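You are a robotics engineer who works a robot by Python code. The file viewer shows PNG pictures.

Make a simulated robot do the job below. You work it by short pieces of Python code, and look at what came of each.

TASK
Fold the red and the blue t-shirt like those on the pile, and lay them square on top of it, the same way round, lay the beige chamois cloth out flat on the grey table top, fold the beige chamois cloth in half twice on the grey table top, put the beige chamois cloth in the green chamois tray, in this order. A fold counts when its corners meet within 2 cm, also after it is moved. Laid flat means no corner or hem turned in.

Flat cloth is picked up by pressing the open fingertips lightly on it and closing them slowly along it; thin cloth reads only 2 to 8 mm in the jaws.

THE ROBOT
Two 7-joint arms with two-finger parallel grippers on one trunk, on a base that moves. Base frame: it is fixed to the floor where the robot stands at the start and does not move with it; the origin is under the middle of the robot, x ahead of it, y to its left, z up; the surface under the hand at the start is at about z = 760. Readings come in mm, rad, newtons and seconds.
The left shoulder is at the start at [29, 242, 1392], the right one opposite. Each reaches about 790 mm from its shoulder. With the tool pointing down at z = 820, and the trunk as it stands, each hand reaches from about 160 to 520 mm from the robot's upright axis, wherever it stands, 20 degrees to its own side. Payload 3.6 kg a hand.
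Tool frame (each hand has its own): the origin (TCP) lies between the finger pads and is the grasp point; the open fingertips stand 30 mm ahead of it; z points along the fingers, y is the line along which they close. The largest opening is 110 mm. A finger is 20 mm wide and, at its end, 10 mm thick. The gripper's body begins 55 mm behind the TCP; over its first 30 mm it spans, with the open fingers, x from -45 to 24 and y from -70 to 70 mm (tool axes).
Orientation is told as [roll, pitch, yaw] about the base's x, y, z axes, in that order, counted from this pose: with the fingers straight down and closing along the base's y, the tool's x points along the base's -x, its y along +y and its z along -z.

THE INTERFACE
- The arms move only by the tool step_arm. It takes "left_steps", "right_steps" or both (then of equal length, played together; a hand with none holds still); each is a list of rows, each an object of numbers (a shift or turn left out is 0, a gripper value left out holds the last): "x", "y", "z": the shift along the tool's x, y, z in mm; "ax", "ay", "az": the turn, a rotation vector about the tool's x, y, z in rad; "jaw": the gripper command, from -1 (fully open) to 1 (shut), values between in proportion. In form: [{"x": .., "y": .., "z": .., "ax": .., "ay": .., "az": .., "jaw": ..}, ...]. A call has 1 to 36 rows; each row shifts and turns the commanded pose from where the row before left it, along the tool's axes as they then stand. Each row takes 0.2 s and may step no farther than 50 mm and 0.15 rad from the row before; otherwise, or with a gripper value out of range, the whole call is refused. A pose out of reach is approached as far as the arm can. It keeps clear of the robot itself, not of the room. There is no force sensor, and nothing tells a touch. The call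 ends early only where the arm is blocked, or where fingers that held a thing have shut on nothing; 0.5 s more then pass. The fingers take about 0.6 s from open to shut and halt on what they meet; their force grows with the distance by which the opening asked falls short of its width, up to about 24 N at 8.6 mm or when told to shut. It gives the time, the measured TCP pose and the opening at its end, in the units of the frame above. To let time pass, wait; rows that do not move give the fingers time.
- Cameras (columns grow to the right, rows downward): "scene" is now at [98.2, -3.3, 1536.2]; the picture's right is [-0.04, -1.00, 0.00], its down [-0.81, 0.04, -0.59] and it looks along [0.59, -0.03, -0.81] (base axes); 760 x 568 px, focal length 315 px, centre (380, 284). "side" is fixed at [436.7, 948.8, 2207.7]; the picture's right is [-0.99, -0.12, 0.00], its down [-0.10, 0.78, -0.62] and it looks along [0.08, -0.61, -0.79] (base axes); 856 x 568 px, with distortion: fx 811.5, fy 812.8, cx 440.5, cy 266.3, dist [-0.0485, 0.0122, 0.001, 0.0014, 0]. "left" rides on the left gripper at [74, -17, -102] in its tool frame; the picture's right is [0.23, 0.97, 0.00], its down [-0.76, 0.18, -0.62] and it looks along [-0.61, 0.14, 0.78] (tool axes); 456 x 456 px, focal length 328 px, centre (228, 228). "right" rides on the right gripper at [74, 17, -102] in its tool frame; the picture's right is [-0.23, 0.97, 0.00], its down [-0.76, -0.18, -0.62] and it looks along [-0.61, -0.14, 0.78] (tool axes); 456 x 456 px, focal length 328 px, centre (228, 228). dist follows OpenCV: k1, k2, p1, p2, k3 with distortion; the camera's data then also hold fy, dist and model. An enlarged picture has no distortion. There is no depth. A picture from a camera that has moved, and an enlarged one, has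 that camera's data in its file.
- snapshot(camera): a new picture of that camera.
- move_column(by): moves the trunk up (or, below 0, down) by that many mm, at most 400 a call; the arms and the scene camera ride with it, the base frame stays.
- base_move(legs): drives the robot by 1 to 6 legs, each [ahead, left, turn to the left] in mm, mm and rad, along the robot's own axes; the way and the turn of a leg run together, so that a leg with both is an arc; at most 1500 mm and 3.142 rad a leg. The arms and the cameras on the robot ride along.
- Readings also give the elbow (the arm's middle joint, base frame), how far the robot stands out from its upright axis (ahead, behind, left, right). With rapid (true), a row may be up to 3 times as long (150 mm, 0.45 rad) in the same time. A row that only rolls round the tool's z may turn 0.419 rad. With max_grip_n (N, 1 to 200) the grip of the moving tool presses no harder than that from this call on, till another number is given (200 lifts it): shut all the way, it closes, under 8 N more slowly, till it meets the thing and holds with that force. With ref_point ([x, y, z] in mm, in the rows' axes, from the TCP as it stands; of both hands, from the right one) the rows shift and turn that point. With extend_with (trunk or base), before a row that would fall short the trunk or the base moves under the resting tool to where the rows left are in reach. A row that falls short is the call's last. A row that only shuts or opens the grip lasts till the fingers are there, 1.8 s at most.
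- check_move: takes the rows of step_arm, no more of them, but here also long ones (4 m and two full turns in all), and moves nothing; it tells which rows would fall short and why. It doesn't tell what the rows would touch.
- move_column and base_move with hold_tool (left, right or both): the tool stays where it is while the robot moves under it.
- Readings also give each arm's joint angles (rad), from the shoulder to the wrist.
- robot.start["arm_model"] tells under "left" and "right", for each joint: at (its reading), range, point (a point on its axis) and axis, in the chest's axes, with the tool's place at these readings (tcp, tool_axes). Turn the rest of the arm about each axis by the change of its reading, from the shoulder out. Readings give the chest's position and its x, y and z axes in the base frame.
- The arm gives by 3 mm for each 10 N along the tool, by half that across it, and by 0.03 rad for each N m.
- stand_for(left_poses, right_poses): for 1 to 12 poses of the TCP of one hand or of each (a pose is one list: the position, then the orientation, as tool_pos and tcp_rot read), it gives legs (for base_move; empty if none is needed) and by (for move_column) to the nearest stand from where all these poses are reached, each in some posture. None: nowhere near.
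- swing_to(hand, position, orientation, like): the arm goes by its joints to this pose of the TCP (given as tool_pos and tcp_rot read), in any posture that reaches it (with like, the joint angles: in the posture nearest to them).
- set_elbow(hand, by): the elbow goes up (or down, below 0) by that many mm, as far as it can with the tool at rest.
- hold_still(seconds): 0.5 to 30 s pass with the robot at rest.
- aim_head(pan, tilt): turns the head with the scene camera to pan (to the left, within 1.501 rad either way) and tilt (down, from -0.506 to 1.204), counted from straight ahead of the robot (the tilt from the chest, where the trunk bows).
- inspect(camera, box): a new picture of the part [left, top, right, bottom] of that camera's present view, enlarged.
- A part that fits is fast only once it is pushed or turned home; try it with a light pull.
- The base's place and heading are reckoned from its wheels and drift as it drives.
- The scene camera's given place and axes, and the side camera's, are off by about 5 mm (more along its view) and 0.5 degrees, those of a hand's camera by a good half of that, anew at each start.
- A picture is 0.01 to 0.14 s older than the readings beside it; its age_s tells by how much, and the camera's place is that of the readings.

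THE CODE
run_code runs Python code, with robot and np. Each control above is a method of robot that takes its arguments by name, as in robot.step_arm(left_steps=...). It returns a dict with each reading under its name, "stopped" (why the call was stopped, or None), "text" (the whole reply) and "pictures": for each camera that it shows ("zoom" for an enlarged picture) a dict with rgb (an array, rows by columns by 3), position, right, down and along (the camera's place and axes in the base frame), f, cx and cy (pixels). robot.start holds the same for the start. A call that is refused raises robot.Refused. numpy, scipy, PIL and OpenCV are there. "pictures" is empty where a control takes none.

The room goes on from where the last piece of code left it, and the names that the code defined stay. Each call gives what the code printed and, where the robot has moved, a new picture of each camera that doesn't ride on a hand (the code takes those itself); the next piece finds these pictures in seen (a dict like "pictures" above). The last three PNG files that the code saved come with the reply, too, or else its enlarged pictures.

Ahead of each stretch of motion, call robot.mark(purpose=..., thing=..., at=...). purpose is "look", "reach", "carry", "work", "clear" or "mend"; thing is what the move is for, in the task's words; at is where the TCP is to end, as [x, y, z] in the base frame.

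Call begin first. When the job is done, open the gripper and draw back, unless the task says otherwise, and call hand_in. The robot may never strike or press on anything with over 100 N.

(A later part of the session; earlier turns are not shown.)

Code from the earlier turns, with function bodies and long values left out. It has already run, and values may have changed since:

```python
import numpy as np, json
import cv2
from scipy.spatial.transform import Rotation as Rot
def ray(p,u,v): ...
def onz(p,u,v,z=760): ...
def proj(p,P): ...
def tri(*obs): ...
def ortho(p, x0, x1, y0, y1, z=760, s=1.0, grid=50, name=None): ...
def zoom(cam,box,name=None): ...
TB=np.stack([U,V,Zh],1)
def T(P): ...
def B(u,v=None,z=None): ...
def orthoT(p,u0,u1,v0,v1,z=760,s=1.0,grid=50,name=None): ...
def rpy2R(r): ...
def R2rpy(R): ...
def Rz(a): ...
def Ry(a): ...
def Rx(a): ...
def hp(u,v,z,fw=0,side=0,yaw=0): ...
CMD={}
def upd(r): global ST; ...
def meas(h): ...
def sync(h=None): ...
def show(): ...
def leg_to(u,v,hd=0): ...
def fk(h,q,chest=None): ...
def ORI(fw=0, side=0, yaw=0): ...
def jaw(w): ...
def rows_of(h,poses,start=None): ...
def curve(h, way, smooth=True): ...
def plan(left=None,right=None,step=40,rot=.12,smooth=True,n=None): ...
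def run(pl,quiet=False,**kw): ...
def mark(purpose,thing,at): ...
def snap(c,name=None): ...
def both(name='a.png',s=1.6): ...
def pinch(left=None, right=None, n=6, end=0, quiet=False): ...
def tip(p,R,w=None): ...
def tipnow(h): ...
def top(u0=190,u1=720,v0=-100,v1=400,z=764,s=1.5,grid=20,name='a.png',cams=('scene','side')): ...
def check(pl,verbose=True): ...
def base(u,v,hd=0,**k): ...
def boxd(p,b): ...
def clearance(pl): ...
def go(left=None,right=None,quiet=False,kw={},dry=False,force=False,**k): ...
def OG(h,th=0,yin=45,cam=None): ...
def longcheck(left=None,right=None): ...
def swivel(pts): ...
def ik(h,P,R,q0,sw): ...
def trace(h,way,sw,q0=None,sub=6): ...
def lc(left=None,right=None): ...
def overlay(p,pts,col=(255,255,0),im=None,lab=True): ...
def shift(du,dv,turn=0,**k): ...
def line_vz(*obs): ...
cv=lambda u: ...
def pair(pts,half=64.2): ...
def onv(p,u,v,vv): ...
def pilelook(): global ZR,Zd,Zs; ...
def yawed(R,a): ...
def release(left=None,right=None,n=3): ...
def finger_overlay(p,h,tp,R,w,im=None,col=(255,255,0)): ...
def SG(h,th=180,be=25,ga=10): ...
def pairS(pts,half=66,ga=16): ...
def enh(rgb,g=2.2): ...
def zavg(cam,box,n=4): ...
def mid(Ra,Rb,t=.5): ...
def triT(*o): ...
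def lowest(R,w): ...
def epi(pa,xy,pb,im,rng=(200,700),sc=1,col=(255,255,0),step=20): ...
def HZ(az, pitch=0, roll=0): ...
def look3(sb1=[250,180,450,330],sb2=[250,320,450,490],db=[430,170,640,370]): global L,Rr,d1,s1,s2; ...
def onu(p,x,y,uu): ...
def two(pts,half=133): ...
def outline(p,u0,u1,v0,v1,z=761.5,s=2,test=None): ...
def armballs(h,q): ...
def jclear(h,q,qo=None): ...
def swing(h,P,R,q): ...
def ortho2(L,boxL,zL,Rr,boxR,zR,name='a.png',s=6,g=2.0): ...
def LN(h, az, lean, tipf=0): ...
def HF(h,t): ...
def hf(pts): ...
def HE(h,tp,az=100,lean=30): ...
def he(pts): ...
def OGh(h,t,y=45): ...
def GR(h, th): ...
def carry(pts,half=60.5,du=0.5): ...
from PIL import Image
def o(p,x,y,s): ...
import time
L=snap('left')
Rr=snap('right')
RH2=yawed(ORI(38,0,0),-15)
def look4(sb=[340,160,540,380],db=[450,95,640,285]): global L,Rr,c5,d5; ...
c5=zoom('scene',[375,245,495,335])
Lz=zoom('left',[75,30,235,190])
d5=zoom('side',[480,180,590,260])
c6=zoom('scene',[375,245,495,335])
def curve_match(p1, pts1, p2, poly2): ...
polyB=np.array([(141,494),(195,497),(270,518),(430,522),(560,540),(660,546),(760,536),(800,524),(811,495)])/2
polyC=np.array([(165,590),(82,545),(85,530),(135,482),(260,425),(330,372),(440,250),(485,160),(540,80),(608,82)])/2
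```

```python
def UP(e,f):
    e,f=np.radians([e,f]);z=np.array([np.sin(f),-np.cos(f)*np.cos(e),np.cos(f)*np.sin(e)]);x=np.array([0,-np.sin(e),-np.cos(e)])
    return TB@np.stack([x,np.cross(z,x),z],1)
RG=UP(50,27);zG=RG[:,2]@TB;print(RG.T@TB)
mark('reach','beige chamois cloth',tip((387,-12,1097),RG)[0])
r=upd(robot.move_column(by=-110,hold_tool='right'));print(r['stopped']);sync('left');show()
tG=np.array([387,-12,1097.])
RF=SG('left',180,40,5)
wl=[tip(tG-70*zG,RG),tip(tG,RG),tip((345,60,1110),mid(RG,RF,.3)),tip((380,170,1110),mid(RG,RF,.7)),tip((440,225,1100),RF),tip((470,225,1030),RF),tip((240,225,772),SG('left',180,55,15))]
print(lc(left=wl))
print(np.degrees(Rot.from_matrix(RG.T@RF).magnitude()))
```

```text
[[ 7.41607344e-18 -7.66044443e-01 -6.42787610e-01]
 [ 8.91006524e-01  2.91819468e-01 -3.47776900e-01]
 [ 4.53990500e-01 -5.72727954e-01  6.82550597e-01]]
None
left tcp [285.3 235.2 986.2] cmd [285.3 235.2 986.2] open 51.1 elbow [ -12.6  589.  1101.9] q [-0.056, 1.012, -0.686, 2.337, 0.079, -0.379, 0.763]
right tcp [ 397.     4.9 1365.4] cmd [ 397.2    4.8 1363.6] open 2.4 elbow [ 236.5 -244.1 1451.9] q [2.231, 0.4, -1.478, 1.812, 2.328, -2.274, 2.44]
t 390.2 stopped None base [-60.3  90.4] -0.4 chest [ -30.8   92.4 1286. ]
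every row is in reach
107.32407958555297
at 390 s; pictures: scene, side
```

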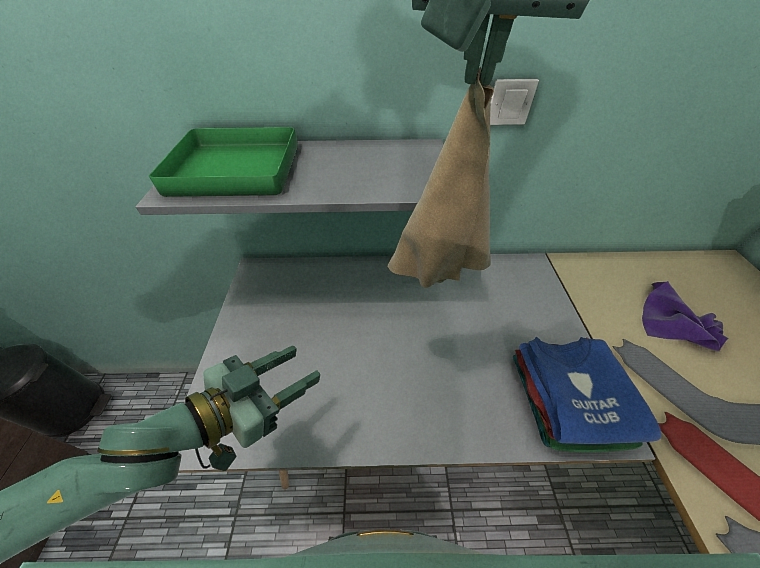

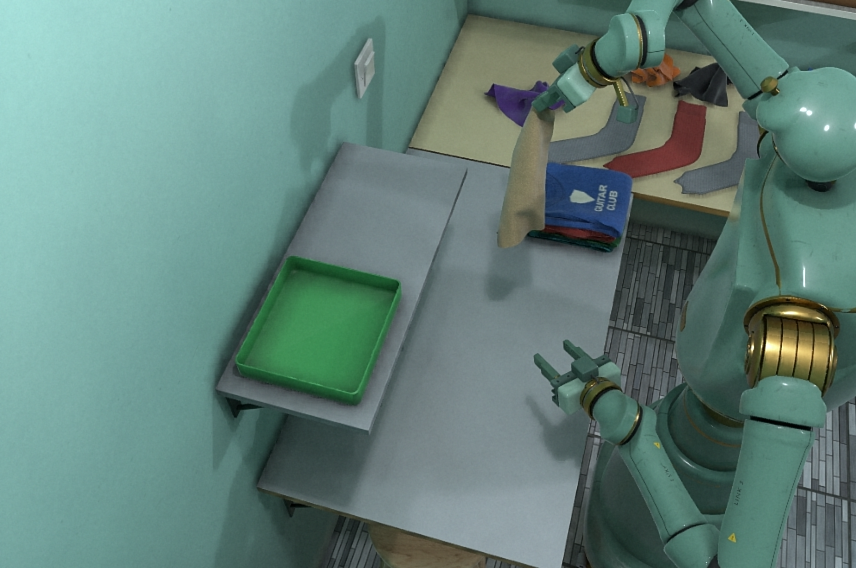

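```python
R0l=CMD['left'][1]
go(left=[tip((335,110,1010),mid(R0l,RG,.65),46),tip(tG-52*zG,RG,42)],step=[40,28])
time.sleep(2)
c5=zoom('scene',[385,220,505,310]);L=zavg('left',[0,0,456,456],2)
Image.fromarray(cv2.resize(finger_overlay(c5,'left',tipnow('left'),meas('left')[1],42,enh(c5['rgb'],1.5).copy()),None,fx=1.5,fy=1.5,interpolation=cv2.INTER_CUBIC)).save('a.png')
Image.fromarray(cv2.resize(enh(L['rgb'],1.3),None,fx=2,fy=2,interpolation=cv2.INTER_CUBIC)).save('b.png')
print(lc(left=wl[1:]))
```

```text
left tcp [ 348.7   35.7 1042.3] cmd [ 349.8   35.  1041. ] open 42.3 elbow [ 57.1 336.4 979.1] q [0.23, 0.073, -0.801, 1.377, -0.248, 1.052, 0.387]
right tcp [ 397.3    5.7 1364.2] cmd [ 397.2    4.8 1363.6] open 2.4 elbow [ 237.5 -244.2 1452. ] q [2.229, 0.401, -1.478, 1.813, 2.327, -2.272, 2.44]
t 393.2 stopped None base [-60.3  90.4] -0.4 chest [ -30.7   92.9 1286. ]
every row is in reach
at 393 s; pictures: scene, side, a.png, b.png
```

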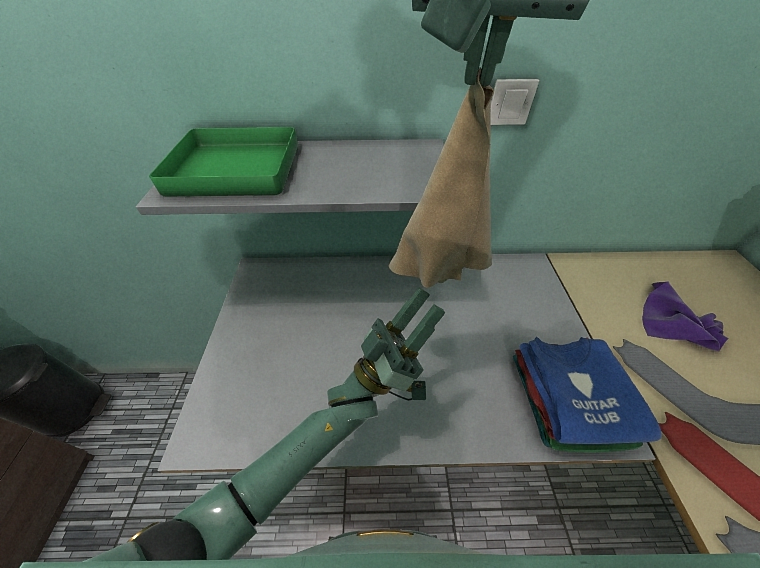

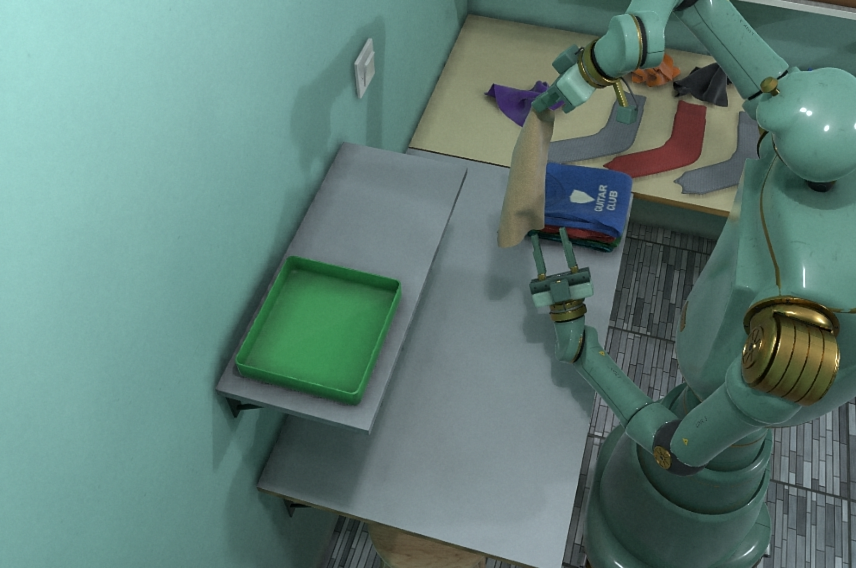

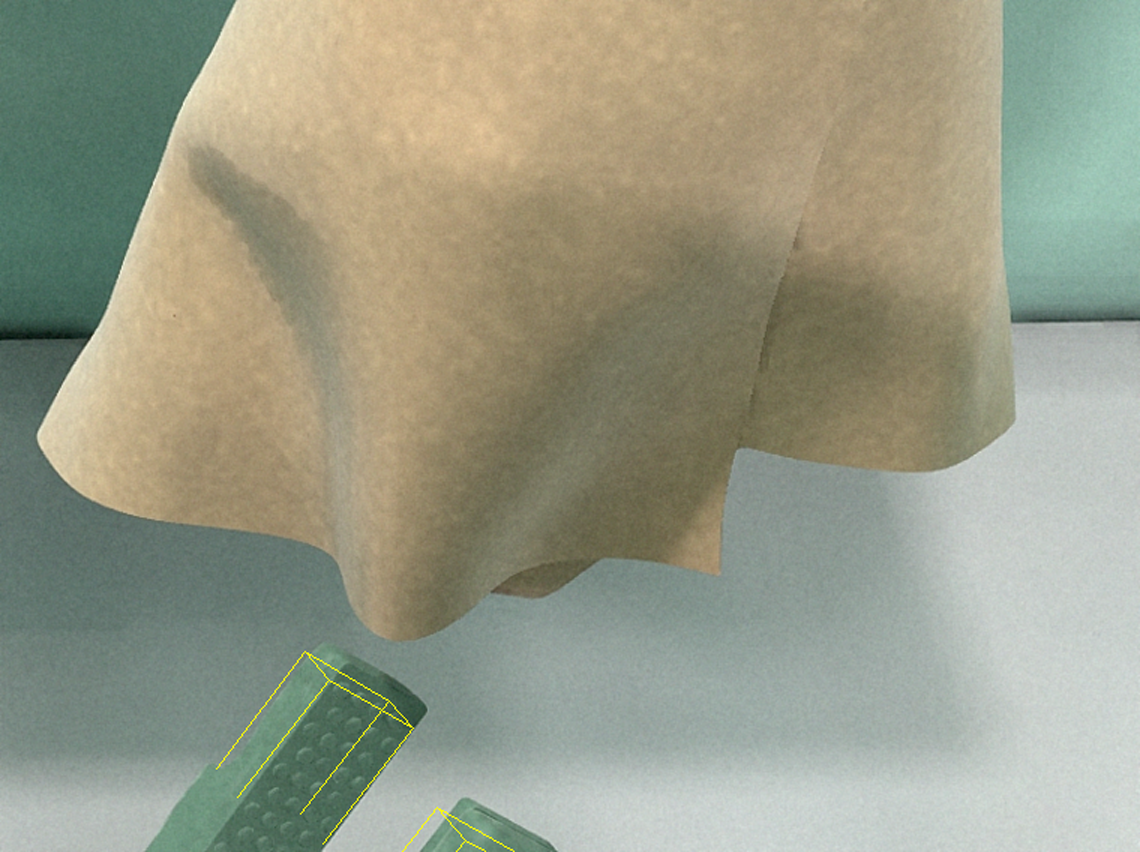

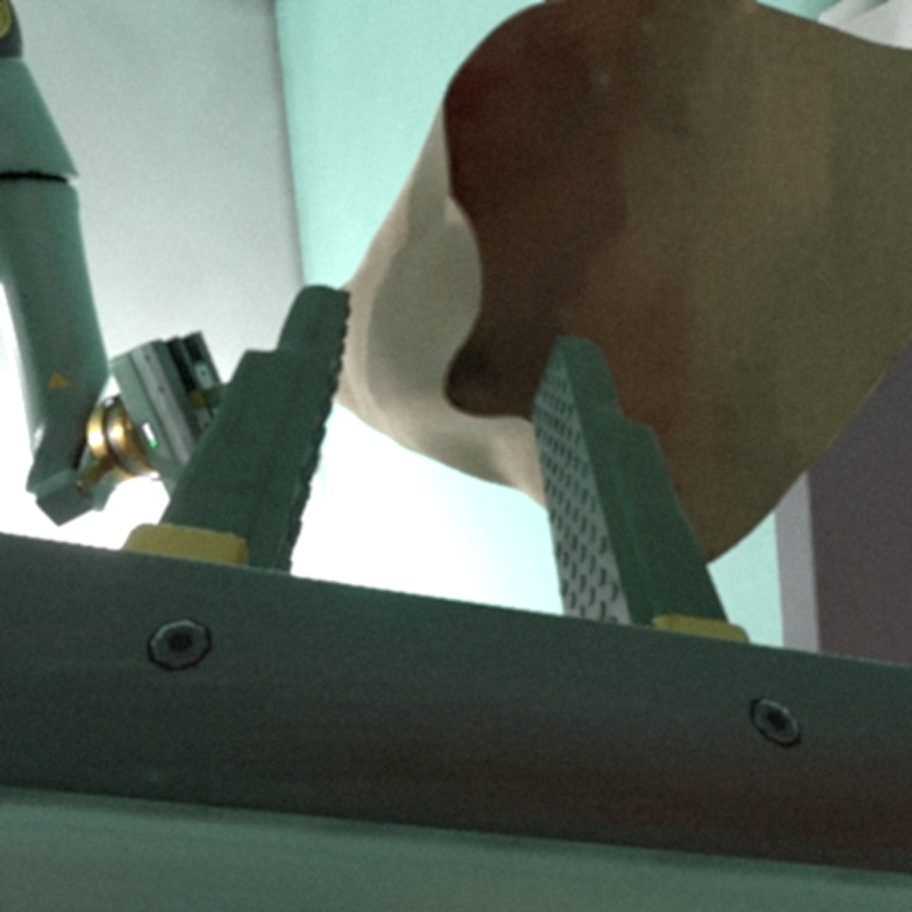

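```python
off=np.array([-19,9.])
def oc(x,y): return (c5,(x+off[0])/1.5,(y+off[1])/1.5)
print('B',triT(oc(720,573),o(L,447,195,2)))
polyB=np.array([(447,195),(466,215),(479,250),(482,290),(474,330),(455,358),(446,385),(455,405),(480,415),(530,420)])/2
curve_match(c5,(np.array([(670,563),(610,558),(550,564),(490,592),(440,630),(400,640)])+off)/1.5,L,polyB)
polyC=np.array([(449,195),(446,140),(446,100),(470,50),(510,15),(550,0)])/2
curve_match(c5,(np.array([(742,448),(820,462),(930,471)])+off)/1.5,L,polyC)
im=enh(c5['rgb'],1.5).copy()
cc=dict(c5);cc['cx']=c5['cx']-off[0]/1.5;cc['cy']=c5['cy']-off[1]/1.5
im=finger_overlay(cc,'left',tG,RG,0,im)
Image.fromarray(cv2.resize(im,None,fx=1.5,fy=1.5,interpolation=cv2.INTER_CUBIC)).save('a.png')
```

```text
B (array([ 379.1,  -25.7, 1087.3]), [1.6, 1.6])
[434. 381.] [[383.9, -17.5, 1085.2]]
[394. 378.] [[385.3, -8.1, 1084.9]]
[354. 382.] [[384.0, 1.6, 1084.8]]
[314. 401.] [[379.0, 11.4, 1083.8]]
[281. 426.] [[371.8, 19.9, 1082.9]]
[254. 433.] [[370.3, 26.4, 1082.3]]
[482. 305.] ('best', array([ 389.8,  -29.9, 1103.2]), np.float64(3.7))
[534. 314.] [[388.7, -38.1, 1103.3]]
[607. 320.] [[388.9, -55.8, 1101.1]]
at 393 s; pictures: a.png
```

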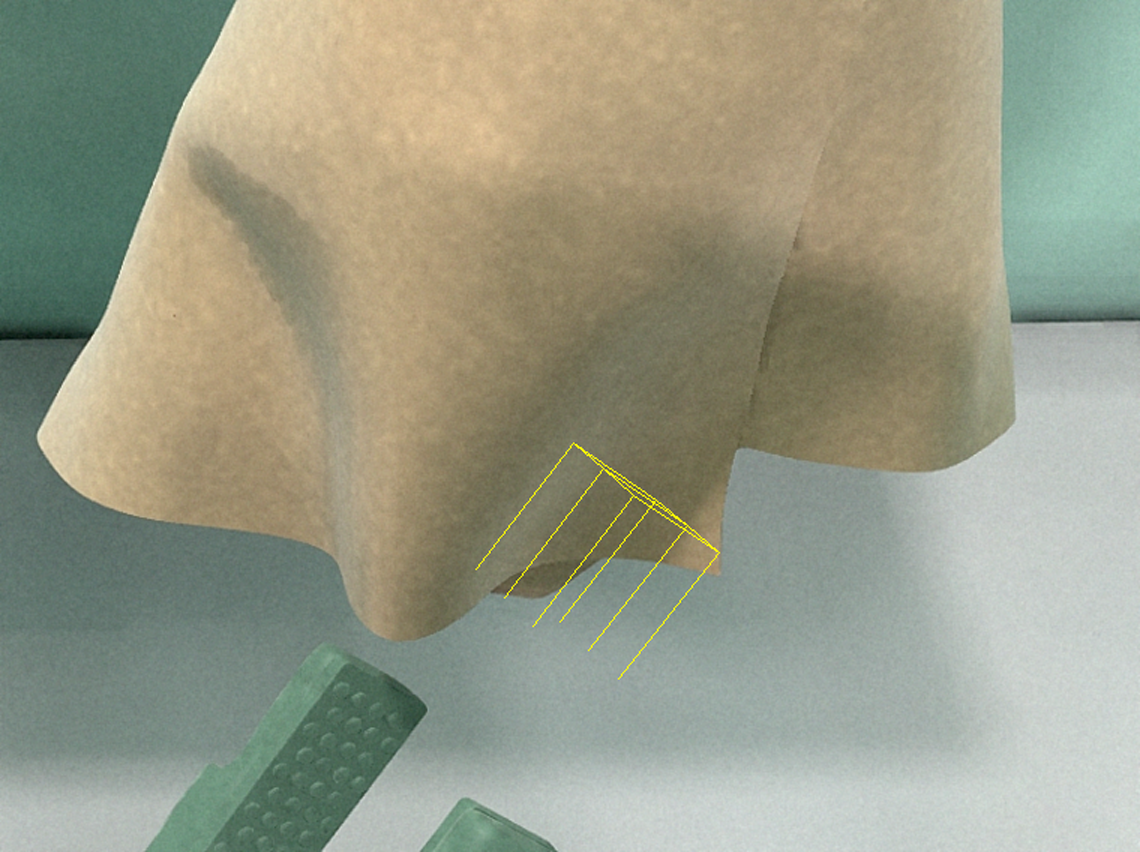

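```python
tG=np.array([386,-12.5,1098.5])
mark('reach','beige chamois cloth',tip(tG,RG)[0])
go(left=[tip(tG,RG,40)],n=4,quiet=True)
La=snap('left')
pinch(left=True,n=4)
c5=zoom('scene',[385,220,505,310]);L=snap('left')
Image.fromarray(cv2.resize(enh(c5['rgb'],1.5),None,fx=1.5,fy=1.5,interpolation=cv2.INTER_CUBIC)).save('a.png')
Image.fromarray(cv2.resize(np.hstack([enh(La['rgb'],1.6),enh(L['rgb'],1.6)]),None,fx=1.6,fy=1.6,interpolation=cv2.INTER_CUBIC)).save('b.png')
```

```text
left tcp [ 371.2    4.7 1078.2] cmd [ 372.4    4.7 1078. ] open 2.1 elbow [ 77.7 312.2 984.9] q [0.298, -0.003, -0.799, 1.382, -0.211, 0.922, 0.428]
right tcp [ 397.4    4.7 1364.2] cmd [ 397.2    4.8 1363.6] open 2.4 elbow [ 237.5 -244.2 1452. ] q [2.229, 0.401, -1.478, 1.813, 2.327, -2.272, 2.44]
t 401.2 stopped None base [-60.3  90.4] -0.4 chest [ -30.5   92.3 1286. ]
at 401 s; pictures: scene, side, a.png, b.png
```

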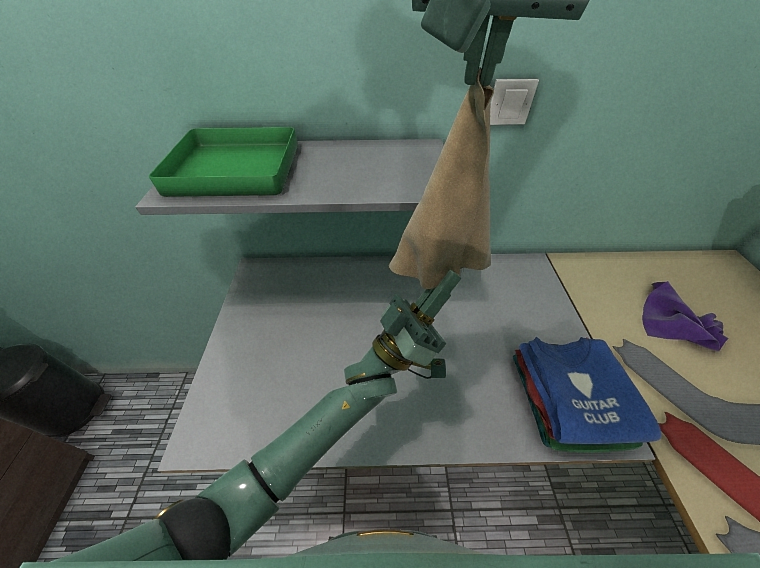

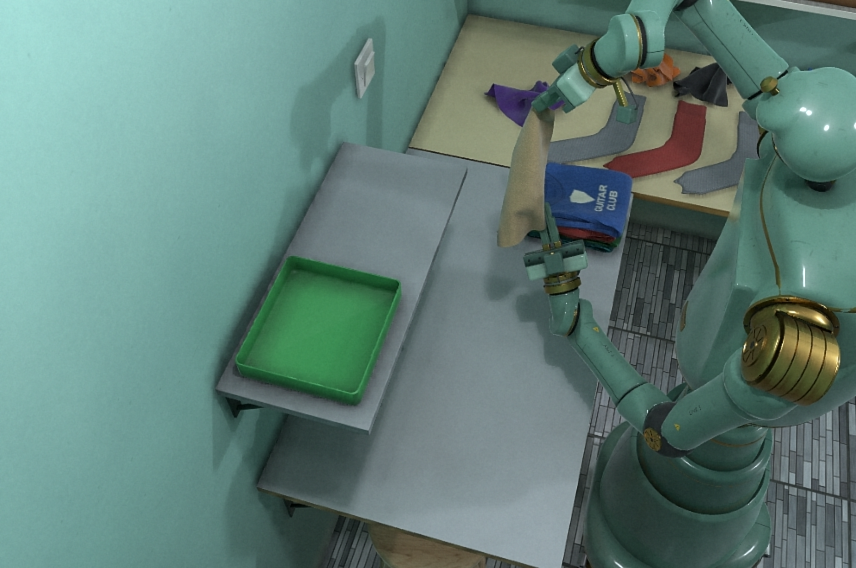

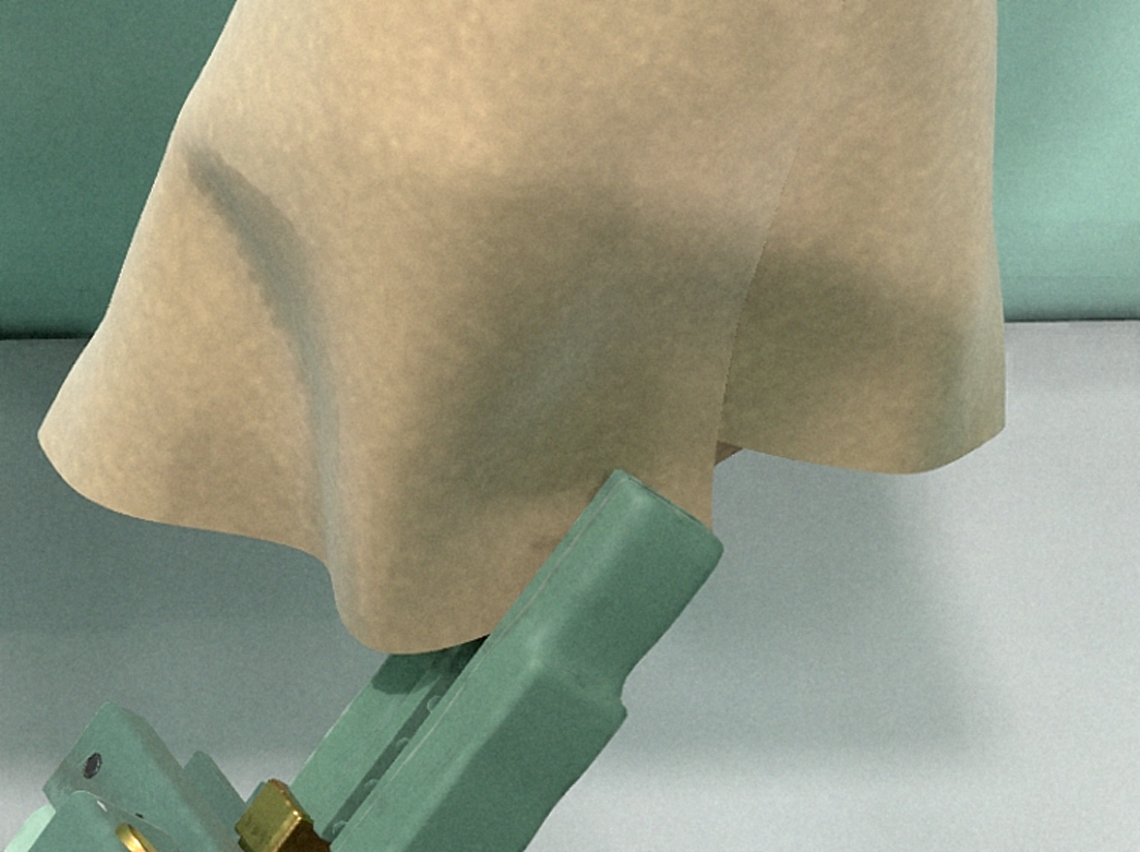

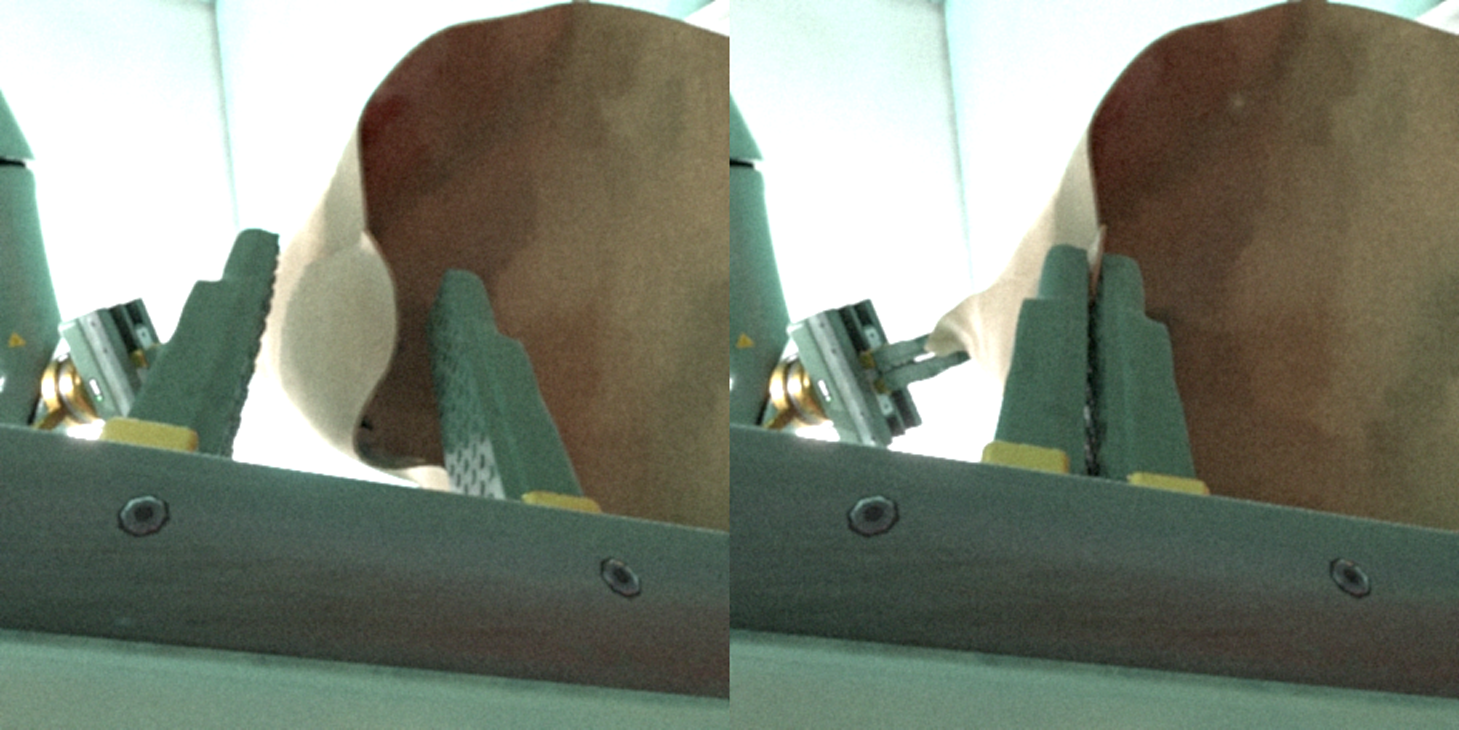

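```python
RFl=SG('left',180,40,5);RFr=SG('right',180,40,-22)
R0r=CMD['right'][1]
wl=[tip((345,35,1110),mid(RG,RFl,.22),0),tip((345,125,1112),mid(RG,RFl,.55),0),tip((395,195,1100),mid(RG,RFl,.85),0),tip((440,218,1075),RFl,0)]
wr=[tip((415,-3,1325),mid(R0r,RFr,.1),0),tip((418,-12,1270),mid(R0r,RFr,.4),0),tip((428,-20,1170),mid(R0r,RFr,.78),0),tip((440,-20,1075),RFr,0)]
pl=go(left=wl,right=wr,step=30,rot=.11,dry=True)
print(len(pl['left']),[round(float(np.linalg.norm(a[0]+30*a[1][:,2]-b[0]-30*b[1][:,2]))) for a,b in zip(pl['left'],pl['right'])])
```

```text
clearance {'left': {'shelf': 39, 'table': 147, 'wall': 273}, 'right': {'shelf': 90, 'table': 307, 'wall': 326}}
check(18 rows): every row is in reach
18 [239, 235, 232, 228, 224, 221, 219, 218, 220, 223, 224, 225, 226, 228, 229, 231, 234, 238]
at 401 s; pictures: scene, side
```

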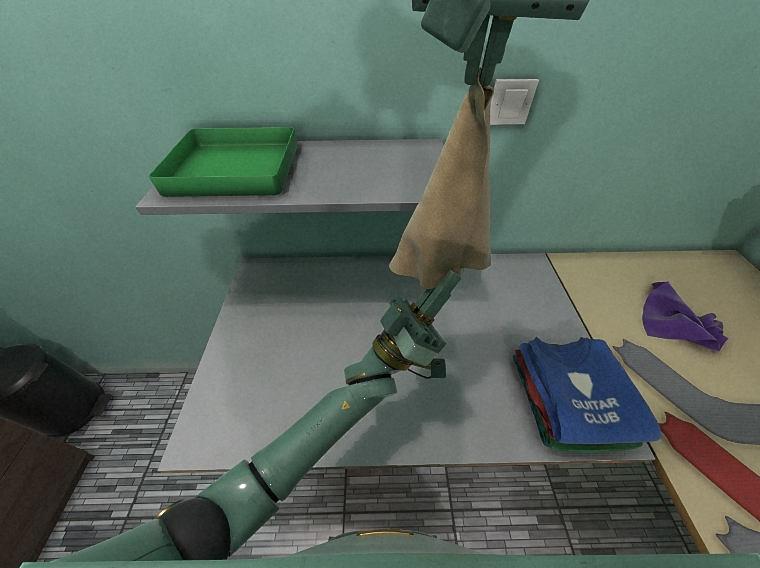

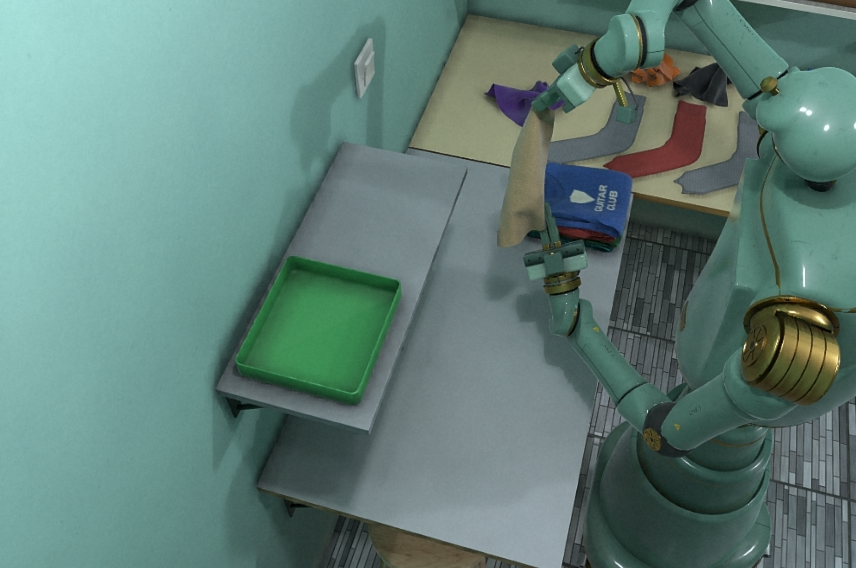

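```python
mark('work','beige chamois cloth',wl[-1][0])
run(pl)
time.sleep(1)
look4([260,200,520,400],[430,180,650,400])
L,Rr=both('b.png')
```

```text
left tcp [ 441.6  240.8 1094.3] cmd [ 442.   240.9 1094.3] open 2.4 elbow [ 215.9  547.6 1250.9] q [1.497, 0.843, -1.573, 1.534, 2.637, -1.216, 0.656]
right tcp [ 432.7  -40.1 1093.9] cmd [ 431.4  -41.3 1094.3] open 2.4 elbow [ 172.1 -373.2 1162.9] q [0.976, 0.873, -0.927, 1.911, 1.819, -1.126, 1.492]
t 405.3 stopped None base [-60.3  90.4] -0.4 chest [ -29.8   92.4 1285.5]
at 407 s; pictures: scene, side, a.png, c.png, b.png
```

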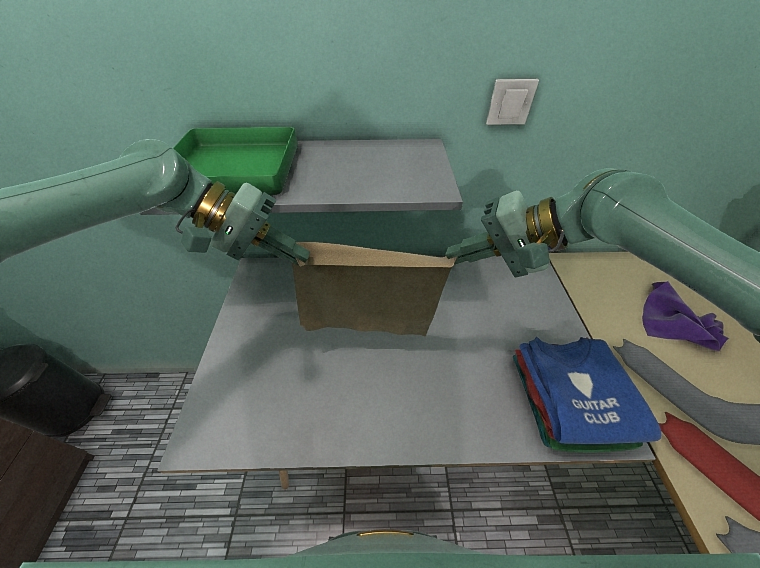

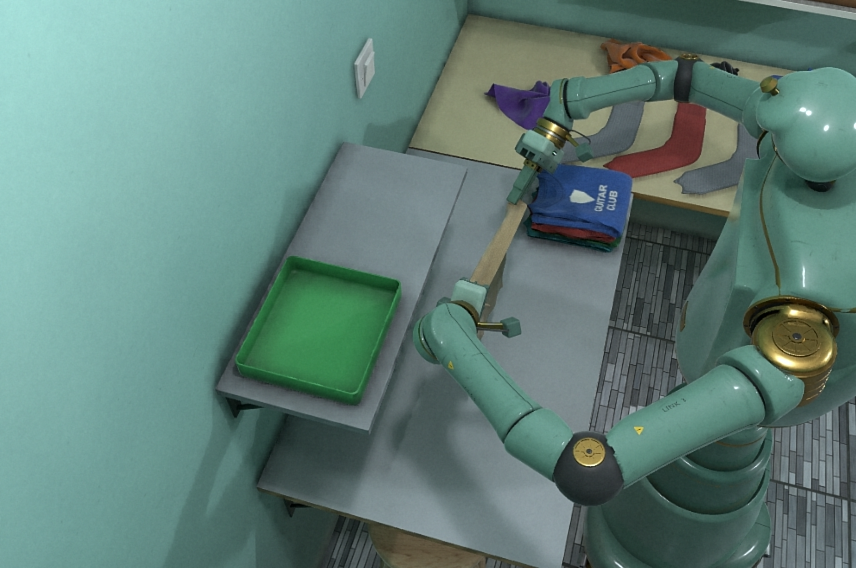

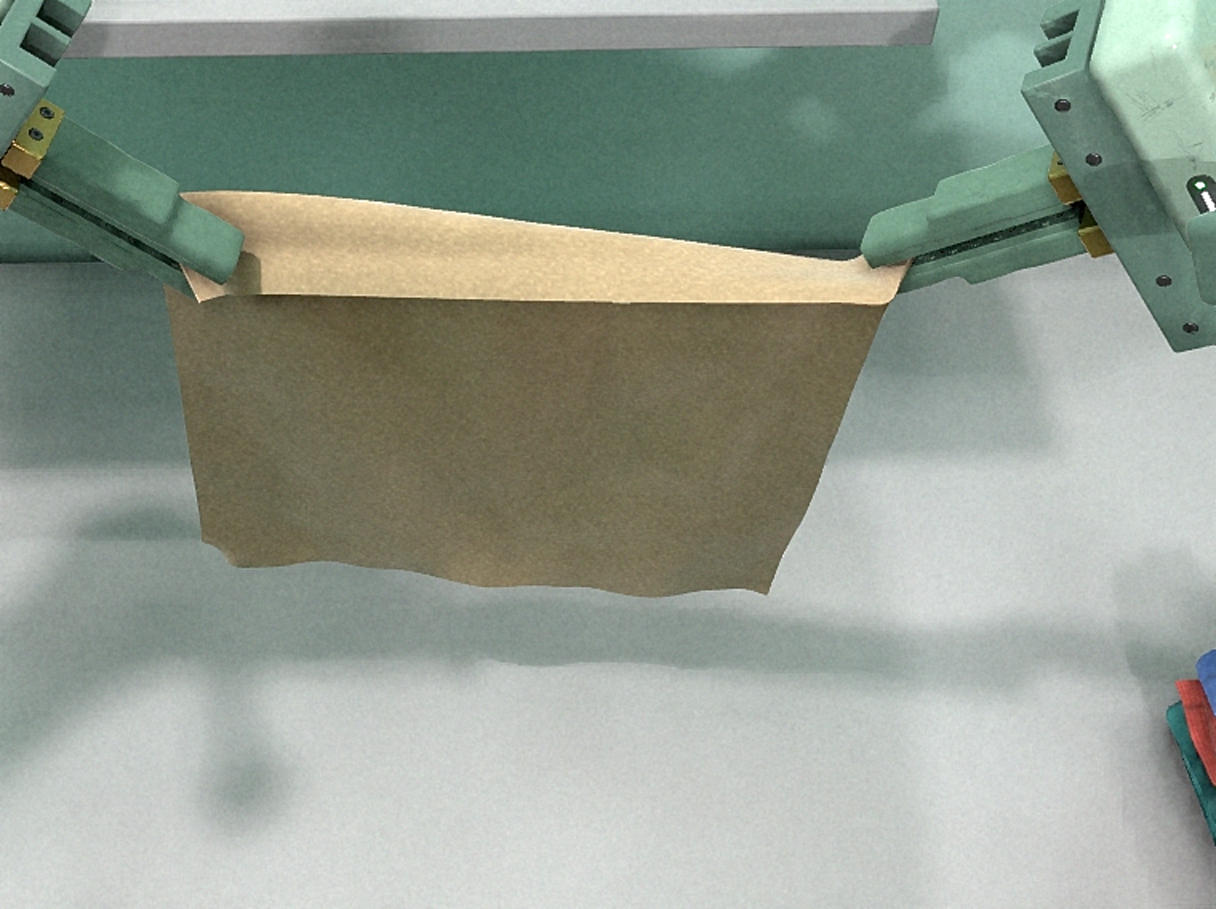

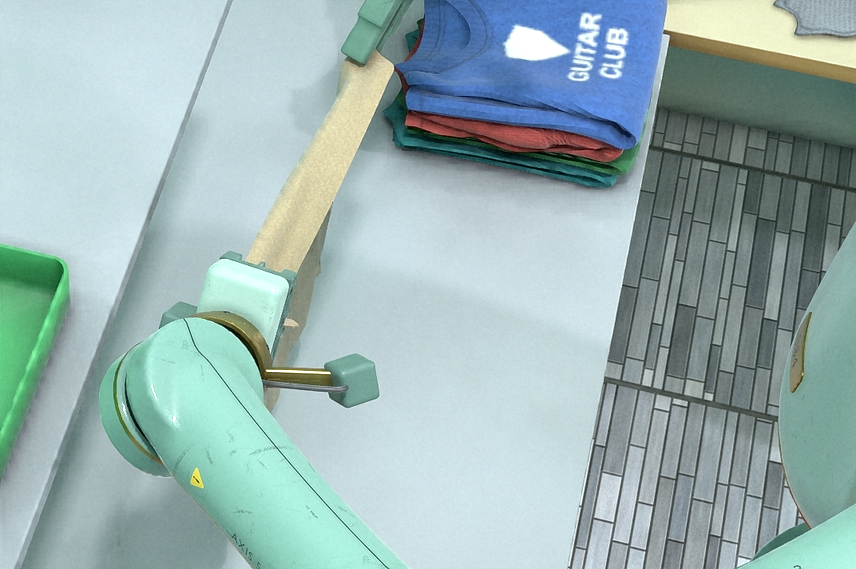

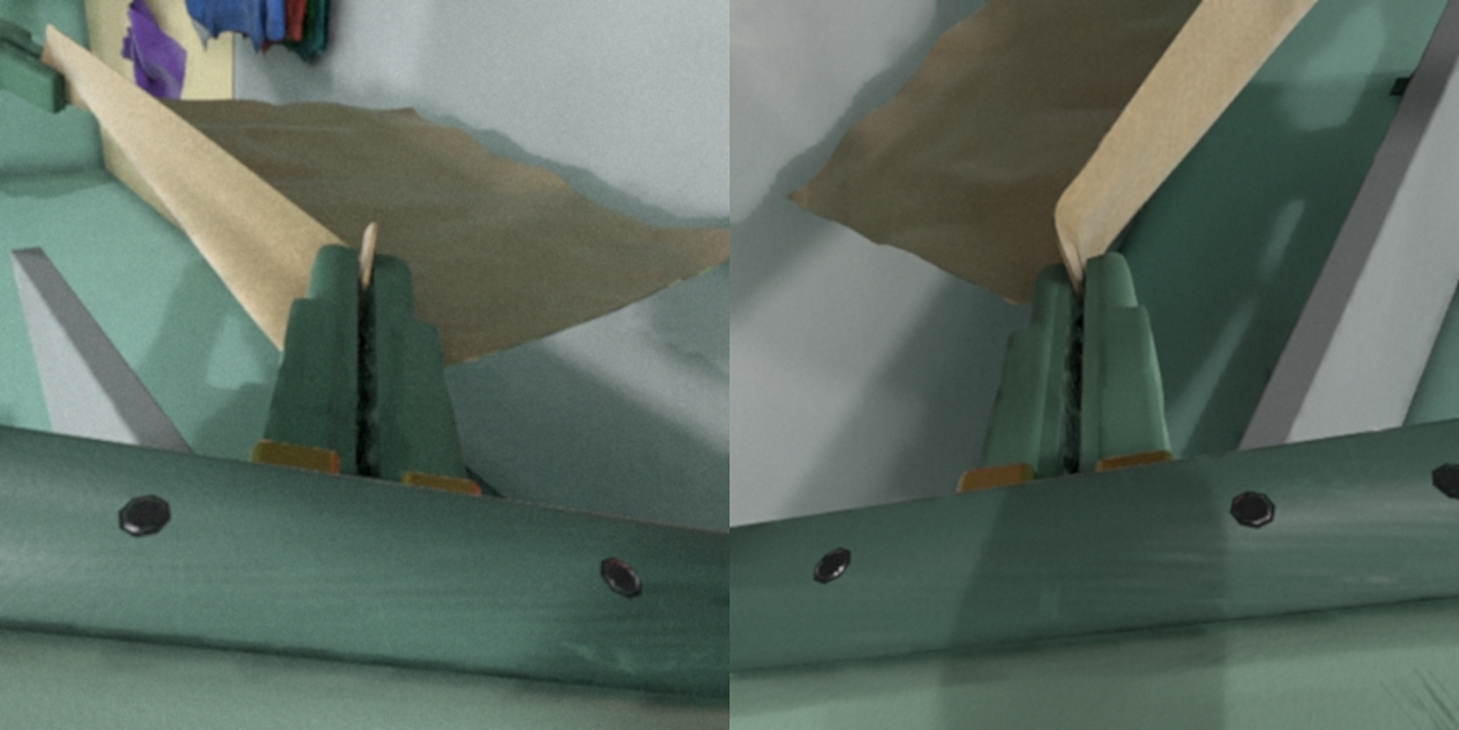

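```python
time.sleep(2.5)
c5=zoom('scene',[260,200,520,400]);L,Rr=both('b.png')
Image.fromarray(cv2.resize(enh(c5['rgb'],1.5),None,fx=1.6,fy=1.6,interpolation=cv2.INTER_CUBIC)).save('a.png')
print('C',triT(o(c5,768,594,1.6),o(Rr,56.4,197,1.6)),triT(o(c5,768,594,1.6),o(L,413,109,1.6)))
print('D',[T(onu(c5,202/1.6,541/1.6,u)) for u in (440,455,470)])
print('A',triT(o(c5,888,303,1.6),o(L,48,26,1.6)),'B',triT(o(c5,200,301,1.6),o(L,373,223,1.6)))
```

```text
C (array([436.9,  -8.6, 858.5]), [5.6, 5.6]) (array([442.9,  -3.5, 843.1]), [8.4, 8.4])
D [array([396.7, 318. , 904.9]), array([410.5, 326.7, 883.5]), array([424.4, 335.3, 862.1])]
A (array([ 410.1,  -18.4, 1087.8]), [0.0, 0.0]) B (array([ 420.6,  219.5, 1077.7]), [0.4, 0.4])
at 407 s; pictures: b.png, a.png
```

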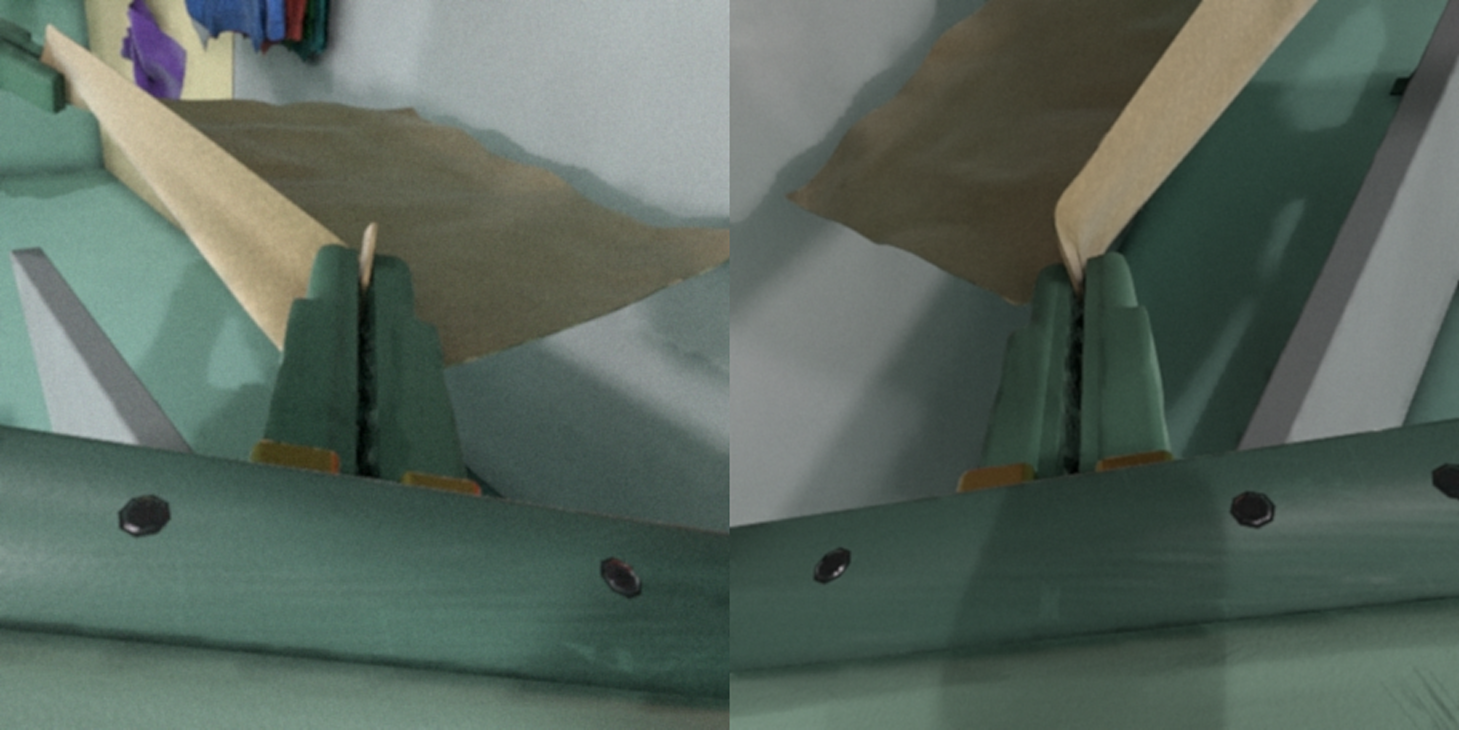

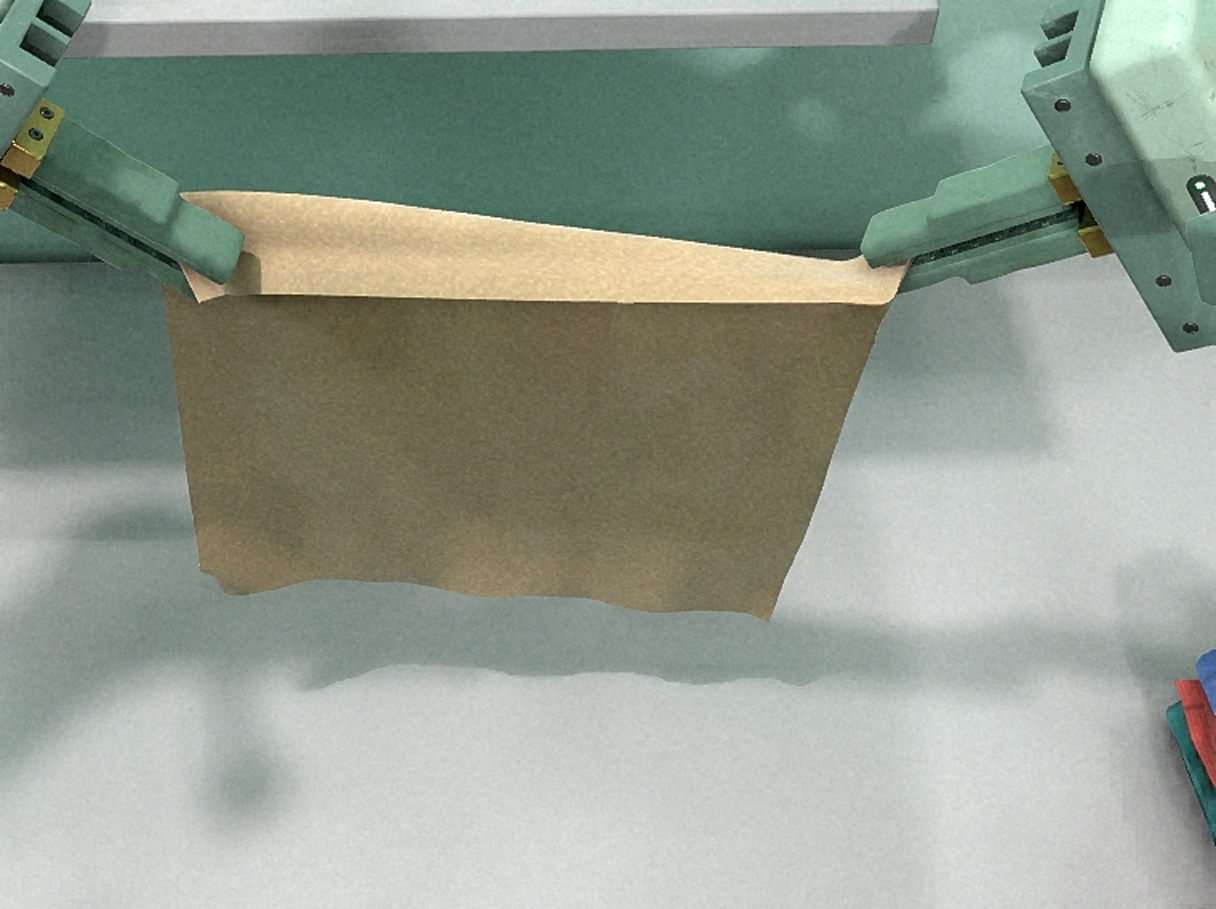

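```python
uz=[(440,1052),(458,1031),(483,1010),(456,980),(422,948),(388,916),(355,884),(323,853),(296,825),(276,801),(262,783),(254,773),(251,769.5)]
gl=[0,-4,-7,-5,-1,3,7,10,13,15,16,17,17];be=[40,40,40,40,41,42,44,46,48,50,51,52,52]
pl={'left':[],'right':[]}
for (u,z),g,b in zip(uz,gl,be):
    for h,v,gg in(('left',218,g),('right',-20,-22)):
        R=SG(h,180,b,gg);pl[h].append((B(tip((u,v,z),R)[0]),R,0))
print(clearance(pl));ok=check(pl)
print(max(np.linalg.norm([r['x'],r['y'],r['z']]) for r in rows_of('left',pl['left'])))
cl=clearance(pl)
if ok and min(min(m.values()) for m in cl.values())>=3:
    mark('carry','beige chamois cloth',T(pl['left'][-1][0]))
    run(pl)
    ps=top(190,560,-80,290,z=763,s=2,grid=20,name='a.png')
    L,Rr=both('b.png')
```

```text
{'left': {'shelf': 6, 'table': 24, 'wall': 259}, 'right': {'shelf': 30, 'table': 24, 'wall': 283}}
check(13 rows): every row is in reach
45.292647828558486
left tcp [256.6 234.2 792.4] cmd [256.4 235.7 793.1] open 2.1 elbow [ 175.7  533.7 1130. ] q [0.99, 0.778, -1.85, 1.621, 1.988, -0.665, 0.332]
right tcp [244.1 -35.8 794.5] cmd [244.1 -37.1 793.1] open 2.4 elbow [  40.3 -357.9 1055.8] q [0.229, 0.813, -1.049, 1.888, 0.941, -0.712, 1.421]
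t 410.4 stopped None base [-60.3  90.4] -0.4 chest [ -30.2   92.6 1285.1]
at 410 s; pictures: scene, side, a.png, b.png
```

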